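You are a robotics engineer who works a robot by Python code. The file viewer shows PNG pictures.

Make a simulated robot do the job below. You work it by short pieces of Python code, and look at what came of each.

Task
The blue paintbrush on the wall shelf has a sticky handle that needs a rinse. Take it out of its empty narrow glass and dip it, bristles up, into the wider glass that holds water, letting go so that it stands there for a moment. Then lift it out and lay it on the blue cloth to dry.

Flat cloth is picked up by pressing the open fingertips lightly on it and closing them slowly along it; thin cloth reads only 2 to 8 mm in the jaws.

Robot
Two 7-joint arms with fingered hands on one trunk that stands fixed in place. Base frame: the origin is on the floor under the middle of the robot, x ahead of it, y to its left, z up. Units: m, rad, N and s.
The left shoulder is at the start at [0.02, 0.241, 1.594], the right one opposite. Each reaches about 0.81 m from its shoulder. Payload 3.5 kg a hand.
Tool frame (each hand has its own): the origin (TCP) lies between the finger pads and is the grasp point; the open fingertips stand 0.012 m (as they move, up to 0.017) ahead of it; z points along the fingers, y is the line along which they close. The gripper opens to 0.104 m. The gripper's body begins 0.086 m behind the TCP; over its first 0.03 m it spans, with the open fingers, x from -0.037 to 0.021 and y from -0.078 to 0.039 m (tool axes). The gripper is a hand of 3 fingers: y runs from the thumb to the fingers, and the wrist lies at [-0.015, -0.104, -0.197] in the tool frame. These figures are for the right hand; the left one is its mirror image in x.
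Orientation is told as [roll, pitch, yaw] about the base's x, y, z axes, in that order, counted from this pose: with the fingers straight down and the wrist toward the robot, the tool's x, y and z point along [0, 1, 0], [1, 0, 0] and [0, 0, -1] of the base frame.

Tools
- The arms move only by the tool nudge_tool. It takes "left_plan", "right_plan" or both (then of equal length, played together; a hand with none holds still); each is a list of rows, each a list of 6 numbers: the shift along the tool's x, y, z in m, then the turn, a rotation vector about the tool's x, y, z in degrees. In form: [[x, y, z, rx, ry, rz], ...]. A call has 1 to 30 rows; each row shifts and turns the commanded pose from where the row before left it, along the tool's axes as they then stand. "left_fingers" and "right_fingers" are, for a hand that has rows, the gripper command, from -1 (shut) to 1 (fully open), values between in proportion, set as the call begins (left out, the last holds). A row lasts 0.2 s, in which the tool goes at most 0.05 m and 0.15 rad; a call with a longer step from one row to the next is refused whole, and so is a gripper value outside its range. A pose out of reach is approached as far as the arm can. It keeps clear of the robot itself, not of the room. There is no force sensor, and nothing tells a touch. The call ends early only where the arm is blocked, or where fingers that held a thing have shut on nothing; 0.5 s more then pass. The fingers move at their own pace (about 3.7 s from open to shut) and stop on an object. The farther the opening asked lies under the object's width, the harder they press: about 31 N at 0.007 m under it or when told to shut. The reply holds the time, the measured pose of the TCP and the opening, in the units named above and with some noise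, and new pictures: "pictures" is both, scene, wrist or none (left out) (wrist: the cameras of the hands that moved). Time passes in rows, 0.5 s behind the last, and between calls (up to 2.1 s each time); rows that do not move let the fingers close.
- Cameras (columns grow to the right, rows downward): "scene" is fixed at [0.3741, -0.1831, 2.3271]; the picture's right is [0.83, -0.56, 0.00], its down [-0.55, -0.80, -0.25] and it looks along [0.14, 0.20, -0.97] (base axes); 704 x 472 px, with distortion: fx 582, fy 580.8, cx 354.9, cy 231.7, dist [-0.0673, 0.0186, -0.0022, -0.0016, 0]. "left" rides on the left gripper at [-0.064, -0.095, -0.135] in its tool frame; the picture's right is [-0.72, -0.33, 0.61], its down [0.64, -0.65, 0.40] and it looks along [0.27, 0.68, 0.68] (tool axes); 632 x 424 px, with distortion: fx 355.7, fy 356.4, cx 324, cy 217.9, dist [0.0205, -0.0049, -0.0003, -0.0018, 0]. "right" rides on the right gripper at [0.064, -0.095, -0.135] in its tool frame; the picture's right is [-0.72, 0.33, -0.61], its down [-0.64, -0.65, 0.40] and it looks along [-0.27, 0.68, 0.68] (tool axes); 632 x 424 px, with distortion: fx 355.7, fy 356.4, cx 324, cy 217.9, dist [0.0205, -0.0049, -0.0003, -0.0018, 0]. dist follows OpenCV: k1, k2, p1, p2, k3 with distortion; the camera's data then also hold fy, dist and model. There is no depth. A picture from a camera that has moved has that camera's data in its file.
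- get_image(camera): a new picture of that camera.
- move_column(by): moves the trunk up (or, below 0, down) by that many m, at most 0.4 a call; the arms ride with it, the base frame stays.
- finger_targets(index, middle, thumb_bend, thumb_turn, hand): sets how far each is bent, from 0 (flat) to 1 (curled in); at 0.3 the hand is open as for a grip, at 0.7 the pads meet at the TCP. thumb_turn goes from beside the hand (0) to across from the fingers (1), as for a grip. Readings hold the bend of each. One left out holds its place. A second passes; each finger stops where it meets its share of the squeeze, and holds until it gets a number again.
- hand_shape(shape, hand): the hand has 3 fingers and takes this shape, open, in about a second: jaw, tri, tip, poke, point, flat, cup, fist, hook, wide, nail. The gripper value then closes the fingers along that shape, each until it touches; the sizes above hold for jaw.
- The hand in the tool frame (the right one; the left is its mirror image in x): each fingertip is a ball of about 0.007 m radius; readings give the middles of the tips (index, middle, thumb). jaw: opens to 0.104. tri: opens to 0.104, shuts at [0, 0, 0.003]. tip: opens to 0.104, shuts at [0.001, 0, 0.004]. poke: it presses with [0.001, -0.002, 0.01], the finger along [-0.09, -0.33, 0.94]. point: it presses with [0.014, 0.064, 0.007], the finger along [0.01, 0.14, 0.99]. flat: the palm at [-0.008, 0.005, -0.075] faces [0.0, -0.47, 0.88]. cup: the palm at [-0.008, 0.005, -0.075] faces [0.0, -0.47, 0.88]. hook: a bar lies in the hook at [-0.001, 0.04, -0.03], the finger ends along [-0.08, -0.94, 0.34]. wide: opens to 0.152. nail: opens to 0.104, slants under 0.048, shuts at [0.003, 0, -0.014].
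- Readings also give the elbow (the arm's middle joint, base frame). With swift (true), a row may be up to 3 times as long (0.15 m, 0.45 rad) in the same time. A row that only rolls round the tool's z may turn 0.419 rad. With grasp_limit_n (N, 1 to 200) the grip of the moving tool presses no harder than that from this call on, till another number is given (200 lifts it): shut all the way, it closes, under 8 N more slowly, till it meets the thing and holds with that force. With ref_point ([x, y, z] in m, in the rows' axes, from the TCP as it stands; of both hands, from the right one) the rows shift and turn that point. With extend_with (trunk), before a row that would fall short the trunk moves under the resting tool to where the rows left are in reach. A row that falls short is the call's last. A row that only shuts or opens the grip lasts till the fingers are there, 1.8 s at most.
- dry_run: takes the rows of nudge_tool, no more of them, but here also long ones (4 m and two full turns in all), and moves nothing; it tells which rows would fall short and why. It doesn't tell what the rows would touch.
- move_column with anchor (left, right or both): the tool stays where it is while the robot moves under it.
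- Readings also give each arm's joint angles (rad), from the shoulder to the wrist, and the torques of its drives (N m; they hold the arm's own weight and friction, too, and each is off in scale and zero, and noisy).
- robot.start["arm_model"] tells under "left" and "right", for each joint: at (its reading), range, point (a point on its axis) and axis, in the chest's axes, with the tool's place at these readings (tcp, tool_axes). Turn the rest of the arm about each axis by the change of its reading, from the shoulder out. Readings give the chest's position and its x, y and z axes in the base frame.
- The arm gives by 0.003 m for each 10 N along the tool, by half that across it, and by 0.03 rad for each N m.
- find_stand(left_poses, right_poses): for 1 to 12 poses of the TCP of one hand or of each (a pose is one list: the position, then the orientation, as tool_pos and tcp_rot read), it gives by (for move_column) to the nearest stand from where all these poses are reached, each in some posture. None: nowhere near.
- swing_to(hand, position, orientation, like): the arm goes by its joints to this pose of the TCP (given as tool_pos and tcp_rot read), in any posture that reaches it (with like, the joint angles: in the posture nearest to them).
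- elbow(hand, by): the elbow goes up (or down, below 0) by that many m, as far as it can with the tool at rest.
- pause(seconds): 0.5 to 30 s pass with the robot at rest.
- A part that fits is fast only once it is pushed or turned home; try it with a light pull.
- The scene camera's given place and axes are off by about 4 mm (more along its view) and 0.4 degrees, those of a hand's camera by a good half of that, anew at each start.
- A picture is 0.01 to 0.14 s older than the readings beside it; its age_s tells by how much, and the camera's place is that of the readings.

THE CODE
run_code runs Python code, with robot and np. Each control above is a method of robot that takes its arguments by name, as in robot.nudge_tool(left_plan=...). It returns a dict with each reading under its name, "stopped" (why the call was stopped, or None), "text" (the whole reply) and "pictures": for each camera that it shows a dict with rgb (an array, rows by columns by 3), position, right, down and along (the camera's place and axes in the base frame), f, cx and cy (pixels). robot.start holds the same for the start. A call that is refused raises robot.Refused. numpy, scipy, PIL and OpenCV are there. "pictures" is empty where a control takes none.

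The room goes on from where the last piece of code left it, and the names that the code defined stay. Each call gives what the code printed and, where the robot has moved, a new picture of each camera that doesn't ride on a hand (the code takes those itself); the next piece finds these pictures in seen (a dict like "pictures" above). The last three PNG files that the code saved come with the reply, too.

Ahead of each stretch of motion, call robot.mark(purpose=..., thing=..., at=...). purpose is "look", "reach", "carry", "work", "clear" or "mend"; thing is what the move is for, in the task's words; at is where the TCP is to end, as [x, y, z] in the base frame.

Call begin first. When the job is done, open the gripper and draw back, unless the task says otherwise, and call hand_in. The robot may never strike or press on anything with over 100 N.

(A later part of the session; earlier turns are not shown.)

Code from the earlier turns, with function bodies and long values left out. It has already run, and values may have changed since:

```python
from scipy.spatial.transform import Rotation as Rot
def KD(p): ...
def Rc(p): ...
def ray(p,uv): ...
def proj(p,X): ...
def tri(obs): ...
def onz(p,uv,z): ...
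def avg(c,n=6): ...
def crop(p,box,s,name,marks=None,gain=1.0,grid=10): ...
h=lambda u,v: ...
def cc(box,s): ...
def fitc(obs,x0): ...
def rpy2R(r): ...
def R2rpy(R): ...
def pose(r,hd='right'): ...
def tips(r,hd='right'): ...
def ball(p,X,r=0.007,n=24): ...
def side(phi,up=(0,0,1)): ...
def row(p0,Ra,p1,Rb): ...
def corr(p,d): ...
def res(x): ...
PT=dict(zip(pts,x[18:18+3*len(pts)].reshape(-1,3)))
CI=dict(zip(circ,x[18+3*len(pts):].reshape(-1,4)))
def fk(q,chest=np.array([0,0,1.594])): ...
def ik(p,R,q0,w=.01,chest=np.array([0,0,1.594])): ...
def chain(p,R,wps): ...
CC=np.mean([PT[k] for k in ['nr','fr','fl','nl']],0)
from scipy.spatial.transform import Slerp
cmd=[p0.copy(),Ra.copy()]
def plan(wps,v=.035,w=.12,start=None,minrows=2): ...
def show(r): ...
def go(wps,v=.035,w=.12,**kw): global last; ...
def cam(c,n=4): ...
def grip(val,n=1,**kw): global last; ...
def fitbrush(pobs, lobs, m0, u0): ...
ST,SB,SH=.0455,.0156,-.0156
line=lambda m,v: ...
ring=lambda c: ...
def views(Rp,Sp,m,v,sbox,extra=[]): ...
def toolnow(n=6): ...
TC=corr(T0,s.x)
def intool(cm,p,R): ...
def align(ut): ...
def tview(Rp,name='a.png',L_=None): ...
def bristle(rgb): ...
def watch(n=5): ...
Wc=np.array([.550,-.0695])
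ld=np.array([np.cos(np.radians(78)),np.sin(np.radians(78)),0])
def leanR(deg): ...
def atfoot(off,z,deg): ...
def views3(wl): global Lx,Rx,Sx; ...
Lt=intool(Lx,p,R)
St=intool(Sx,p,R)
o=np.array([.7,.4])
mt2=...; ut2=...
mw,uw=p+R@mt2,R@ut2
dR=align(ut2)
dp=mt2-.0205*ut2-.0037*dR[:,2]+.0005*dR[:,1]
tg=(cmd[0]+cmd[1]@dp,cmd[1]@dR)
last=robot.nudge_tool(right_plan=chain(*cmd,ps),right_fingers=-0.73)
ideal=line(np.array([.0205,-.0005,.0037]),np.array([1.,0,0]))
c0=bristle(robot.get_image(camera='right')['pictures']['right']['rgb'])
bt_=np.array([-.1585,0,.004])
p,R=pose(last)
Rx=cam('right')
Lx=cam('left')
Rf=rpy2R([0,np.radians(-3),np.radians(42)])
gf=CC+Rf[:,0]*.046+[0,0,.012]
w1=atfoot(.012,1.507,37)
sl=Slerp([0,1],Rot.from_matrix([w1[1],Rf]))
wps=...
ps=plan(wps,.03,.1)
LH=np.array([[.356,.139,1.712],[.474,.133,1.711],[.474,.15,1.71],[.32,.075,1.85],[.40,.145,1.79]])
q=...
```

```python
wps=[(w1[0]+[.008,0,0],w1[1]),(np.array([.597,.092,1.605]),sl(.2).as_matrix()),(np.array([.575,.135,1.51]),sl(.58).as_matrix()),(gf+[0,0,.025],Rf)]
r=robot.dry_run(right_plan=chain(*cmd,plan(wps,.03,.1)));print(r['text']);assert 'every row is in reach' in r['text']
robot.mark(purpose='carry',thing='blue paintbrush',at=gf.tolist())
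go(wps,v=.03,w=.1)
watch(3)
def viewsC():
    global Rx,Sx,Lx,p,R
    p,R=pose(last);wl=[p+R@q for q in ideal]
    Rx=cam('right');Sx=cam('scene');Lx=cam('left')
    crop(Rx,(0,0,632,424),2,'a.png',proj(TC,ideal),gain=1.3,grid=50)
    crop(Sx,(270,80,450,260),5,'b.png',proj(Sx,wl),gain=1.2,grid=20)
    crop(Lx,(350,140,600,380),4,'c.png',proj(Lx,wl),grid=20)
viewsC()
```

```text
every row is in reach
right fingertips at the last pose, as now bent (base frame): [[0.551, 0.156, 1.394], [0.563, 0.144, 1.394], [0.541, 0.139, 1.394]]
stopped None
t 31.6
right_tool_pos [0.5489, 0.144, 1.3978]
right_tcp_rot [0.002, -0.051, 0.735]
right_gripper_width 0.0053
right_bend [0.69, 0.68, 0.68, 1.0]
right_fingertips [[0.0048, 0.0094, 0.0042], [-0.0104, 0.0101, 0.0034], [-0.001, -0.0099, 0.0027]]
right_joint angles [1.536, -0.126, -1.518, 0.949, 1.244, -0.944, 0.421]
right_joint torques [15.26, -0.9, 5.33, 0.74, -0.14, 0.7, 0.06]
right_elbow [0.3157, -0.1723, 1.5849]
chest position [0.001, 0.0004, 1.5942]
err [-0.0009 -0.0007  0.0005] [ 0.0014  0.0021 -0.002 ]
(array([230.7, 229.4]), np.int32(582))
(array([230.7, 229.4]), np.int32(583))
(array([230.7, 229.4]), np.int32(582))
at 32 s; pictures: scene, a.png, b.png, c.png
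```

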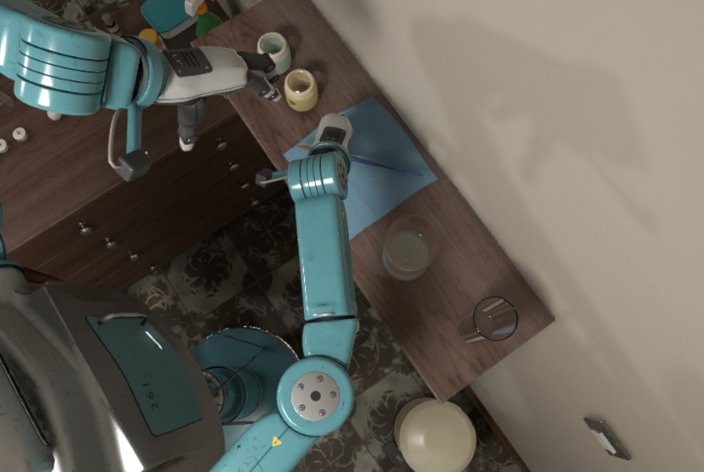

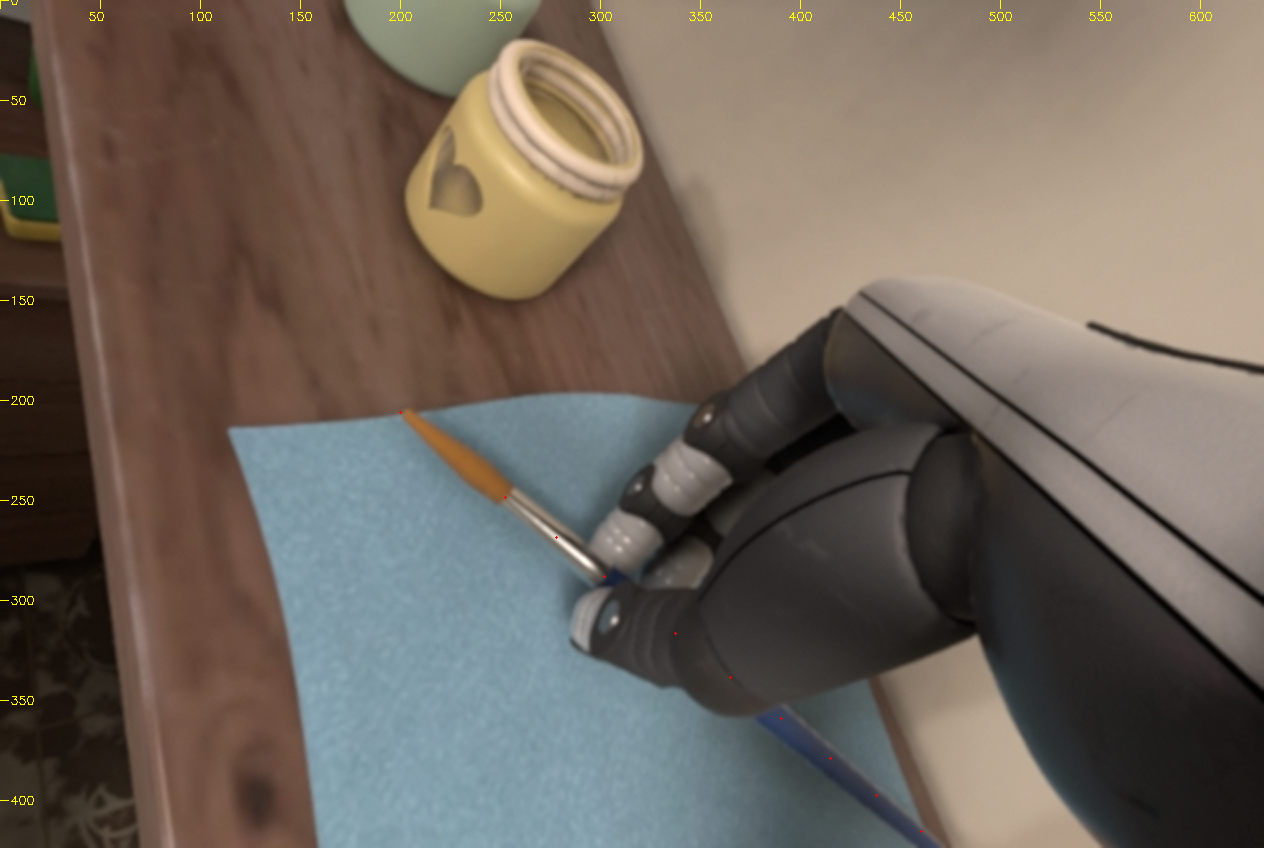

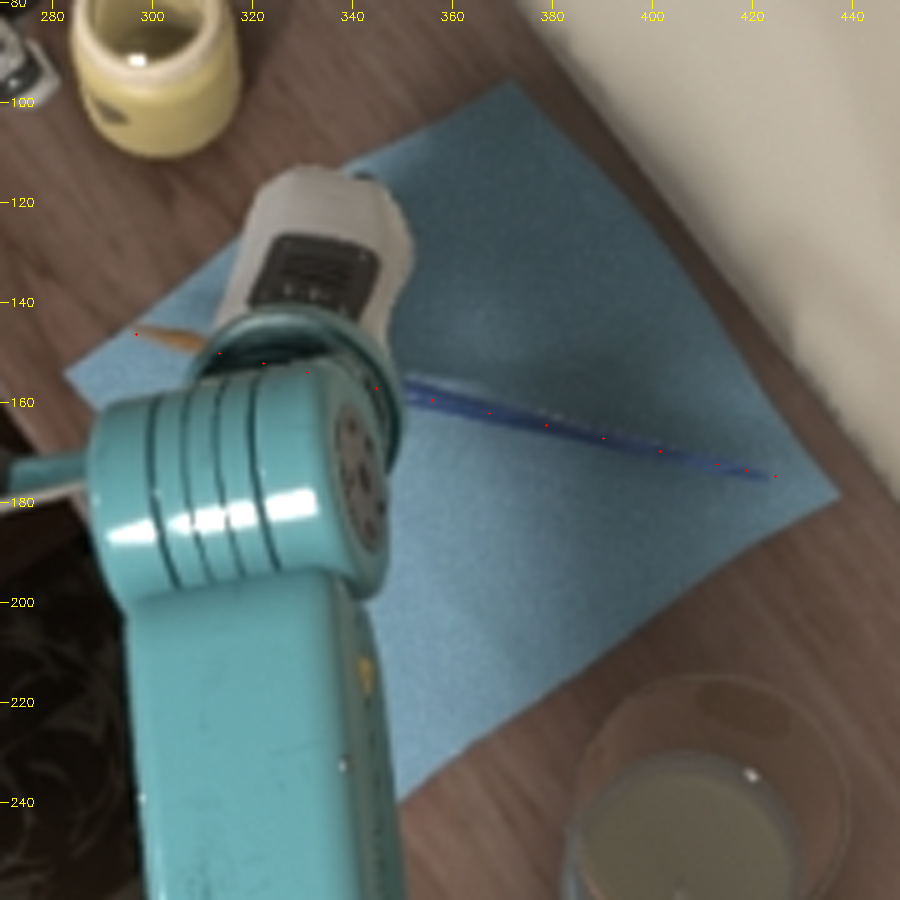

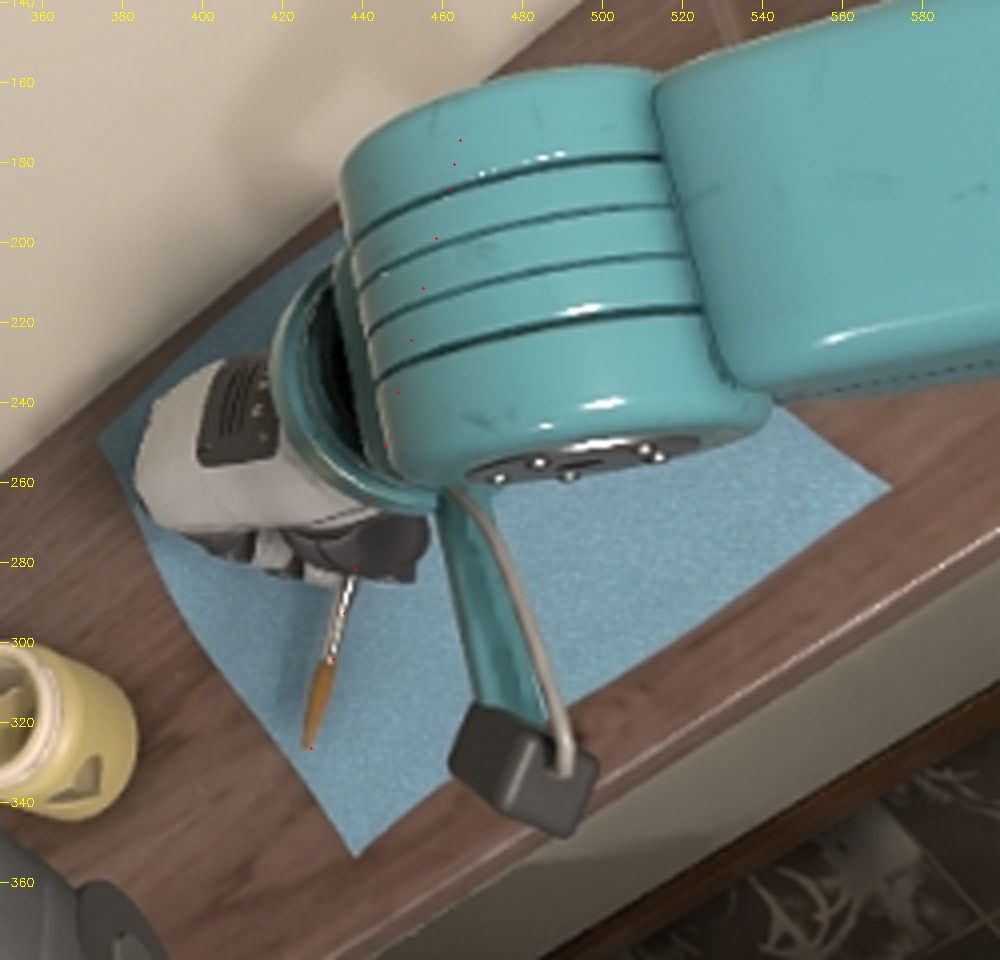

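```python
X,e=tri([(TC,(114.3,213.4)),(intool(Lx,p,R),(438.4,354)),(intool(Sx,p,R),(282.5,154.5))]);Xc=p+R@X;print(Xc,e,PT['nl'])
assert abs(Xc[2]-1.360)<.006
zc=(2*Xc[2]+1.3603)/3
gf[2]=zc+.012
robot.mark(purpose='carry',thing='blue paintbrush',at=gf.tolist())
go([(gf,Rf)],v=.008)
watch(2);viewsC()
```

```text
[0.4805 0.2079 1.3595] [0.001, 0.0003, 0.0007] [0.4804 0.2078 1.3599]
stopped None
t 32.9
right_tool_pos [0.5477, 0.1463, 1.3738]
right_tcp_rot [0.0, -0.053, 0.734]
right_gripper_width 0.0049
right_bend [0.68, 0.68, 0.68, 1.0]
right_fingertips [[0.0048, 0.0094, 0.0042], [-0.0104, 0.0101, 0.0034], [-0.001, -0.0099, 0.0027]]
right_joint angles [1.491, -0.129, -1.536, 0.942, 1.208, -0.908, 0.431]
right_joint torques [14.39, -0.44, 4.56, 0.45, -0.06, 0.34, -0.05]
right_elbow [0.3161, -0.1725, 1.5697]
chest position [0.0009, 0.0002, 1.5942]
err [-0.0021  0.0016  0.002 ] [-0.0006  0.0001 -0.001 ]
(array([231.5, 229.9]), np.int32(552))
(array([231.6, 229.9]), np.int32(552))
at 33 s; pictures: scene, a.png, b.png, c.png
```

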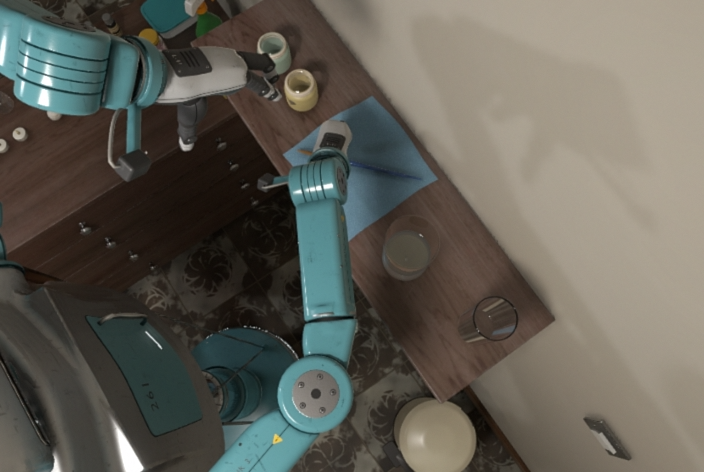

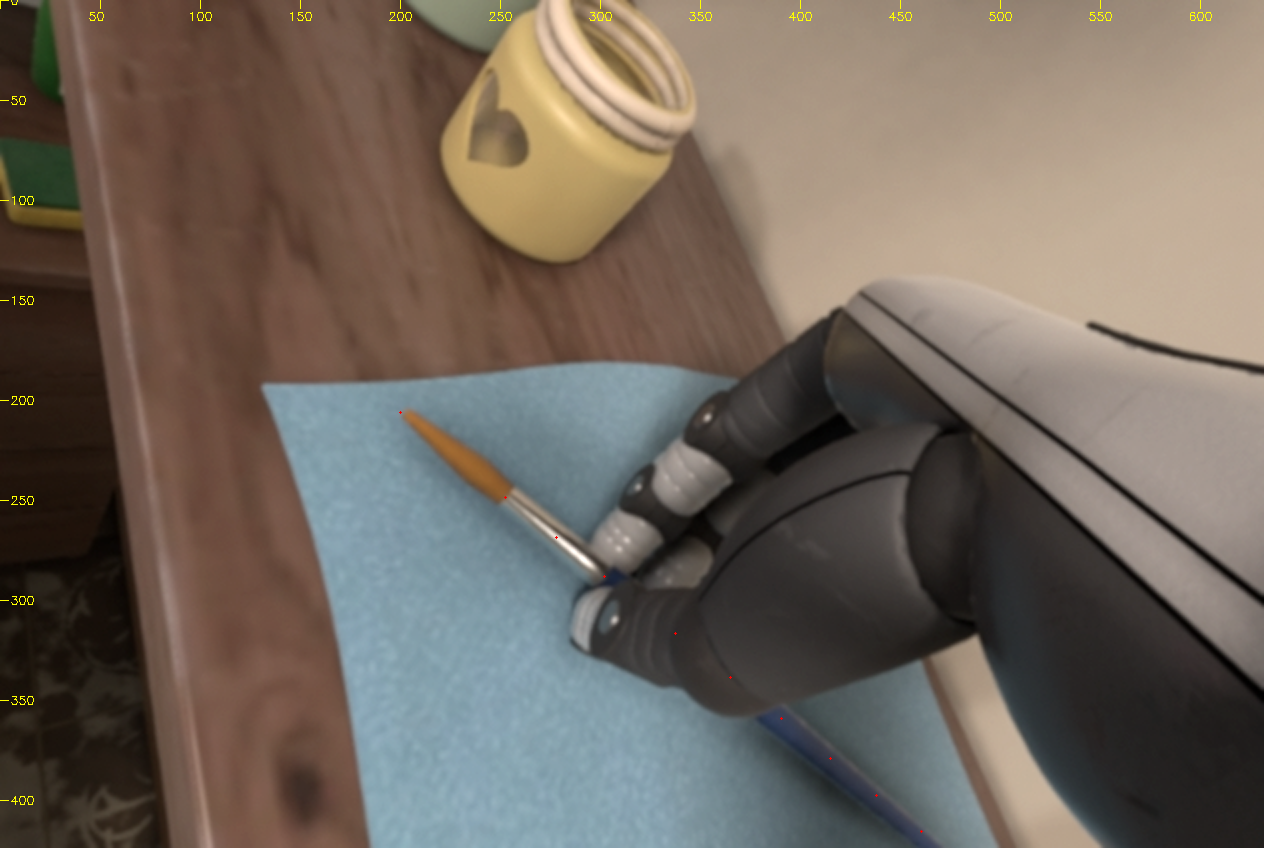

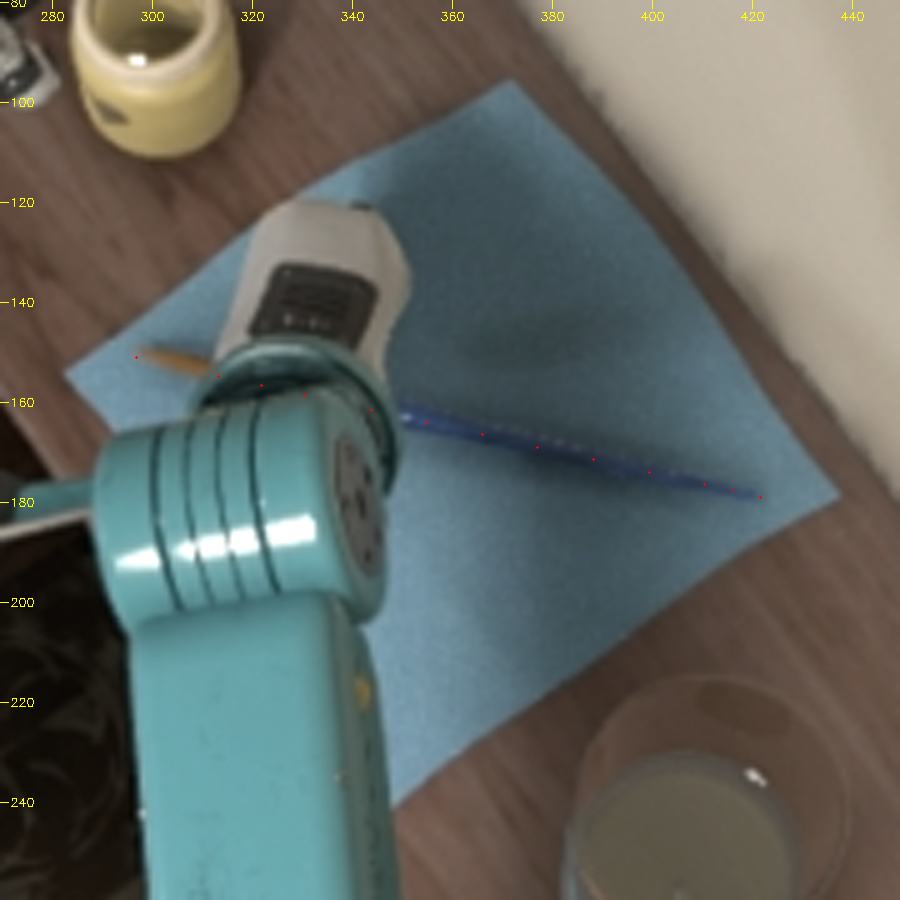

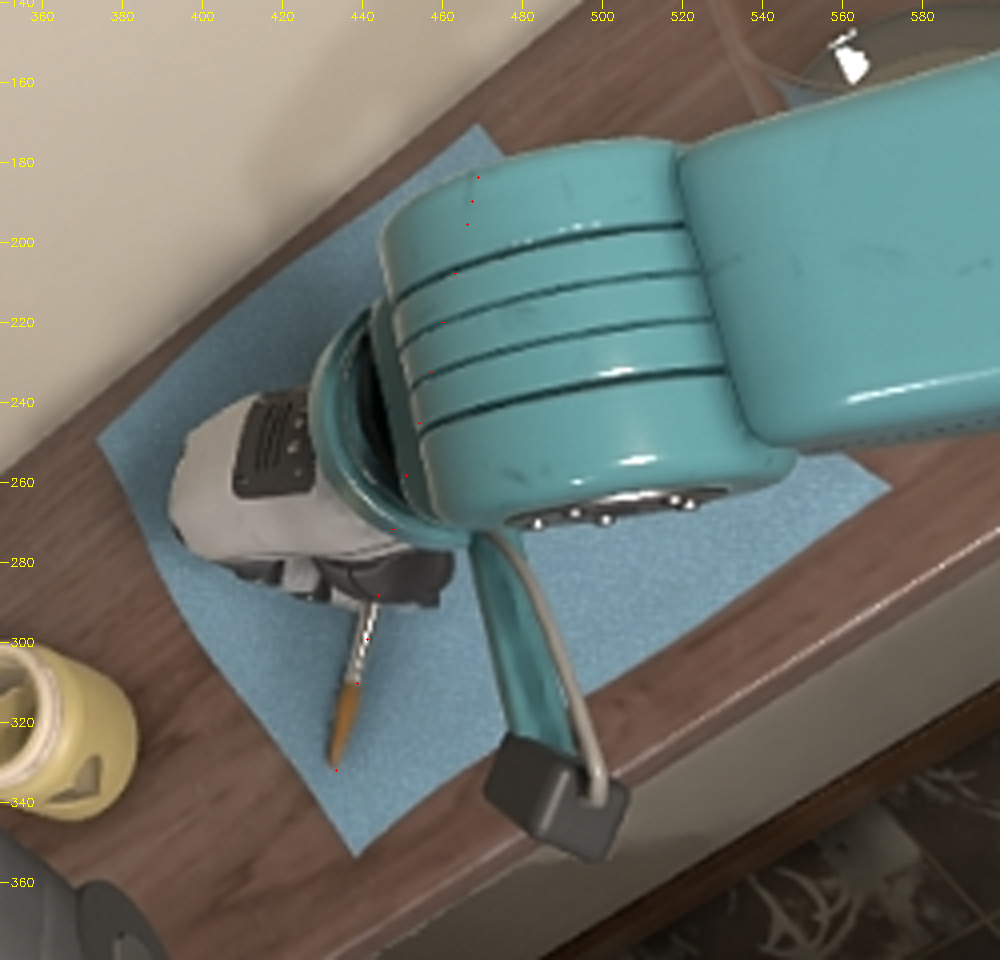

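```python
end=np.array([.455,.05,1.48])
wps=[(cmd[0]+[-.002,-.002,.035],Rf),(cmd[0]+[-.02,-.02,.065],Rf),(end,Rf)]
r=robot.dry_run(right_plan=chain(*cmd,wps));print(r['text'])
robot.mark(purpose='clear',thing='blue paintbrush',at=end.tolist())
grip(-0.62,n=2)
watch(3)
go(wps,v=.025,right_fingers=1.0)
Rx=cam('right');Sx=cam('scene');Lx=cam('left')
crop(Rx,(0,0,632,424),2,'a.png',gain=1.3,grid=50)
crop(Sx,(240,20,560,400),3,'b.png',proj(Sx,ring(CI['nrim'])+ring(CI['wrim'])+[PT[k] for k in ['nr','fr','fl','nl']]),gain=1.2,grid=20)
crop(Lx,(330,70,632,380),3,'c.png',grid=20)
```

```text
every row is in reach
right fingertips at the last pose, as now bent (base frame): [[0.457, 0.06, 1.477], [0.468, 0.049, 1.478], [0.446, 0.044, 1.477]]
stopped None
t 34.1
right_tool_pos [0.5479, 0.1462, 1.3741]
right_tcp_rot [0.0, -0.053, 0.734]
right_gripper_width 0.0214
right_bend [0.62, 0.63, 0.61, 1.0]
right_fingertips [[0.0061, 0.0169, 0.0037], [-0.0111, 0.0174, 0.0037], [0.0001, -0.0199, 0.003]]
right_joint angles [1.491, -0.129, -1.534, 0.942, 1.21, -0.909, 0.429]
right_joint torques [14.3, -1.42, 4.32, 0.51, 0.06, 0.18, -0.05]
right_elbow [0.3161, -0.1725, 1.5697]
chest position [0.001, 0.0004, 1.5942]
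err [-0.0019  0.0015  0.0023] [-0.0006  0.0001 -0.001 ]
(array([210.6, 248.1]), np.int32(613))
(array([210.7, 248.1]), np.int32(607))
(array([210.6, 248.1]), np.int32(611))
stopped None
t 36.5
right_tool_pos [0.4521, 0.0504, 1.4806]
right_tcp_rot [0.001, -0.054, 0.735]
right_gripper_width 0.1011
right_bend [0.32, 0.3, 0.3, 0.97]
right_fingertips [[0.0059, 0.0584, 0.0017], [-0.0113, 0.0593, 0.0036], [-0.0003, -0.06, 0.0015]]
right_joint angles [1.686, 0.318, -1.445, 1.74, 1.241, -1.18, 0.764]
right_joint torques [13.98, -0.47, 6.65, -0.68, -0.25, 0.44, -0.05]
right_elbow [0.3115, -0.3065, 1.6253]
chest position [0.0015, -0.0005, 1.5907]
err [-0.0029  0.0004  0.0006] [-0.0016  0.0011 -0.002 ]
at 37 s; pictures: scene, a.png, b.png, c.png
```

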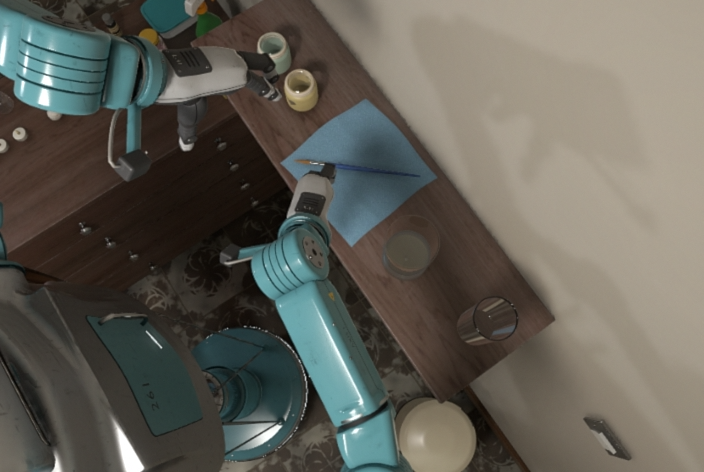

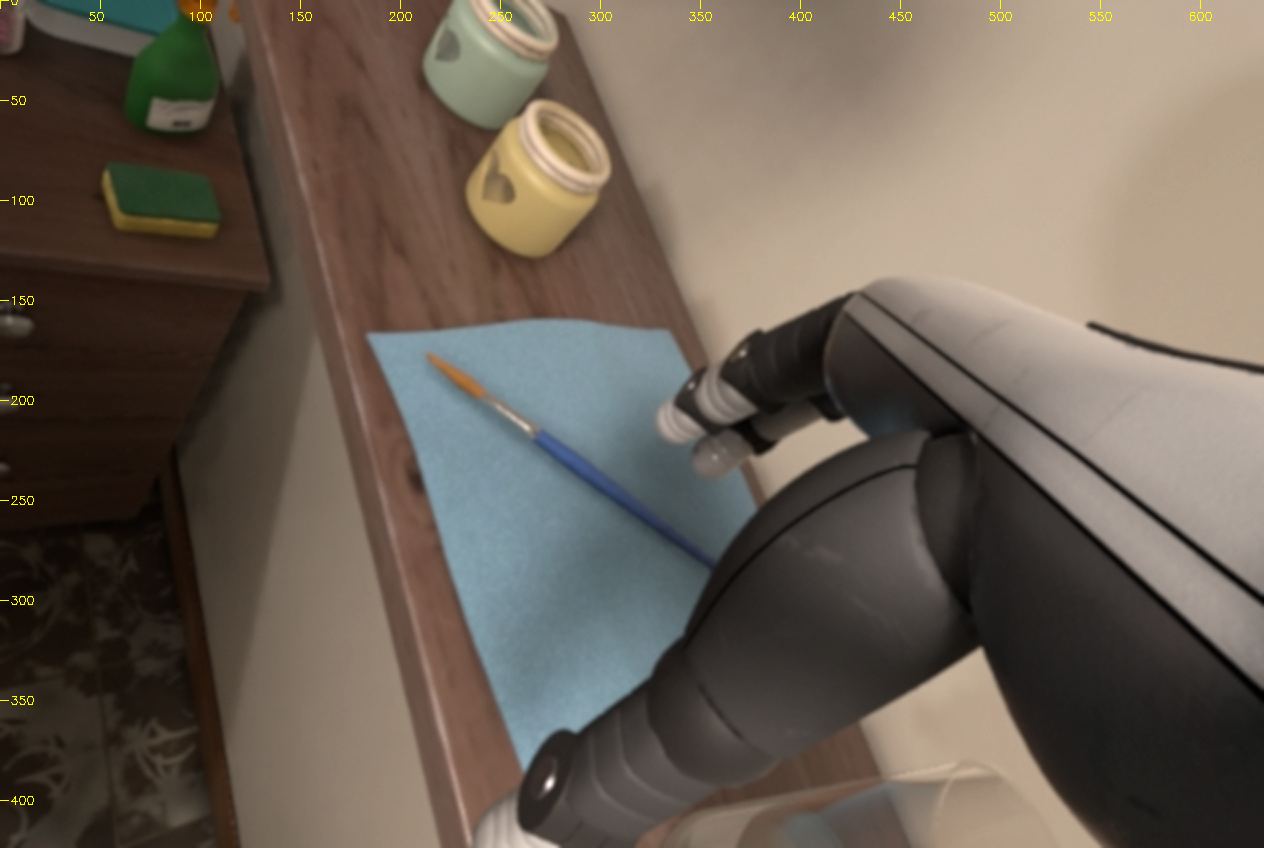

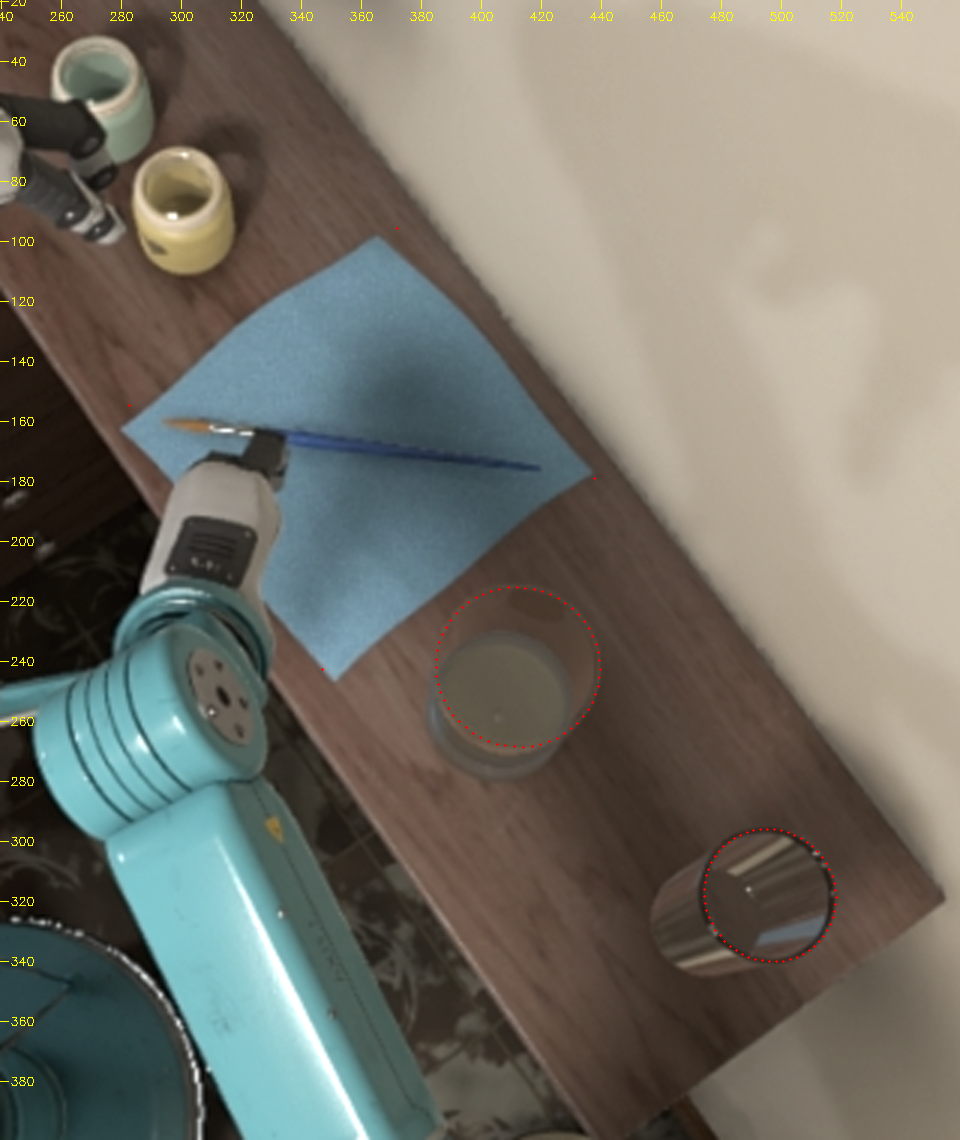

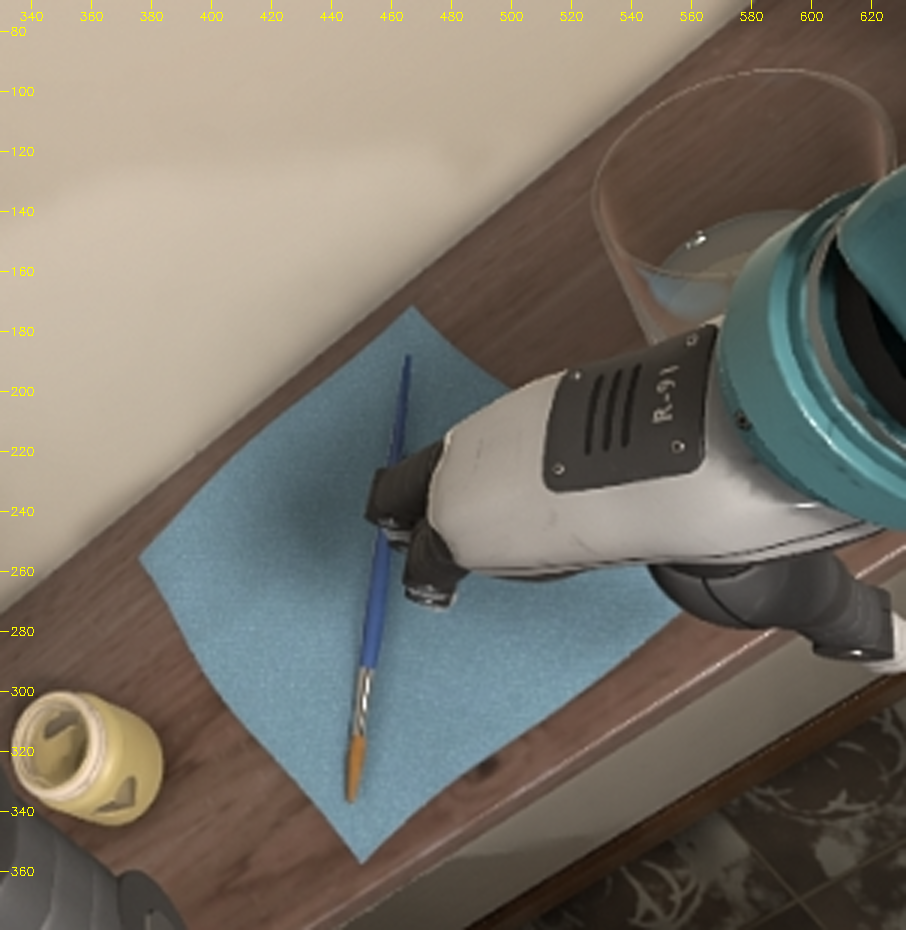

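```python
S_=cam('scene');R__=cam('right')
print(bristle(Rx['rgb']),bristle(R__['rgb']))
k=cc((240,20),3)
new={n:onz(S_,k(*q),1.36) for n,q in dict(nr=(336,682),fr=(593,472),fl=(378,236),nl=(120,429)).items()}
for n in new:print(n,new[n]-PT[n])
d0=PT['nl']-PT['fr'];d1=new['nl']-new['fr'];print(np.degrees(np.arctan2(d1[1],d1[0])-np.arctan2(d0[1],d0[0])),np.mean(list(new.values()),0)-CC)
print('ends',onz(S_,k(163,423),1.363),onz(S_,k(541,468),1.363))
```

```text
(array([229.9, 189.3]), np.int32(106)) (array([229.9, 189.3]), np.int32(105))
nr [ 0.0021 -0.0106 -0.0002]
fr [ 0.0015  0.0034 -0.0001]
fl [-0.0123  0.0029 -0.0009]
nl [-0.013  -0.0098  0.0001]
4.003703717947312 [-0.0054 -0.0035 -0.0003]
ends [0.4901 0.1855 1.363 ] [0.6575 0.0358 1.363 ]
at 37 s; pictures: none, as the robot has not moved
```

Request:
hand_in()

```text
Handed in.
```

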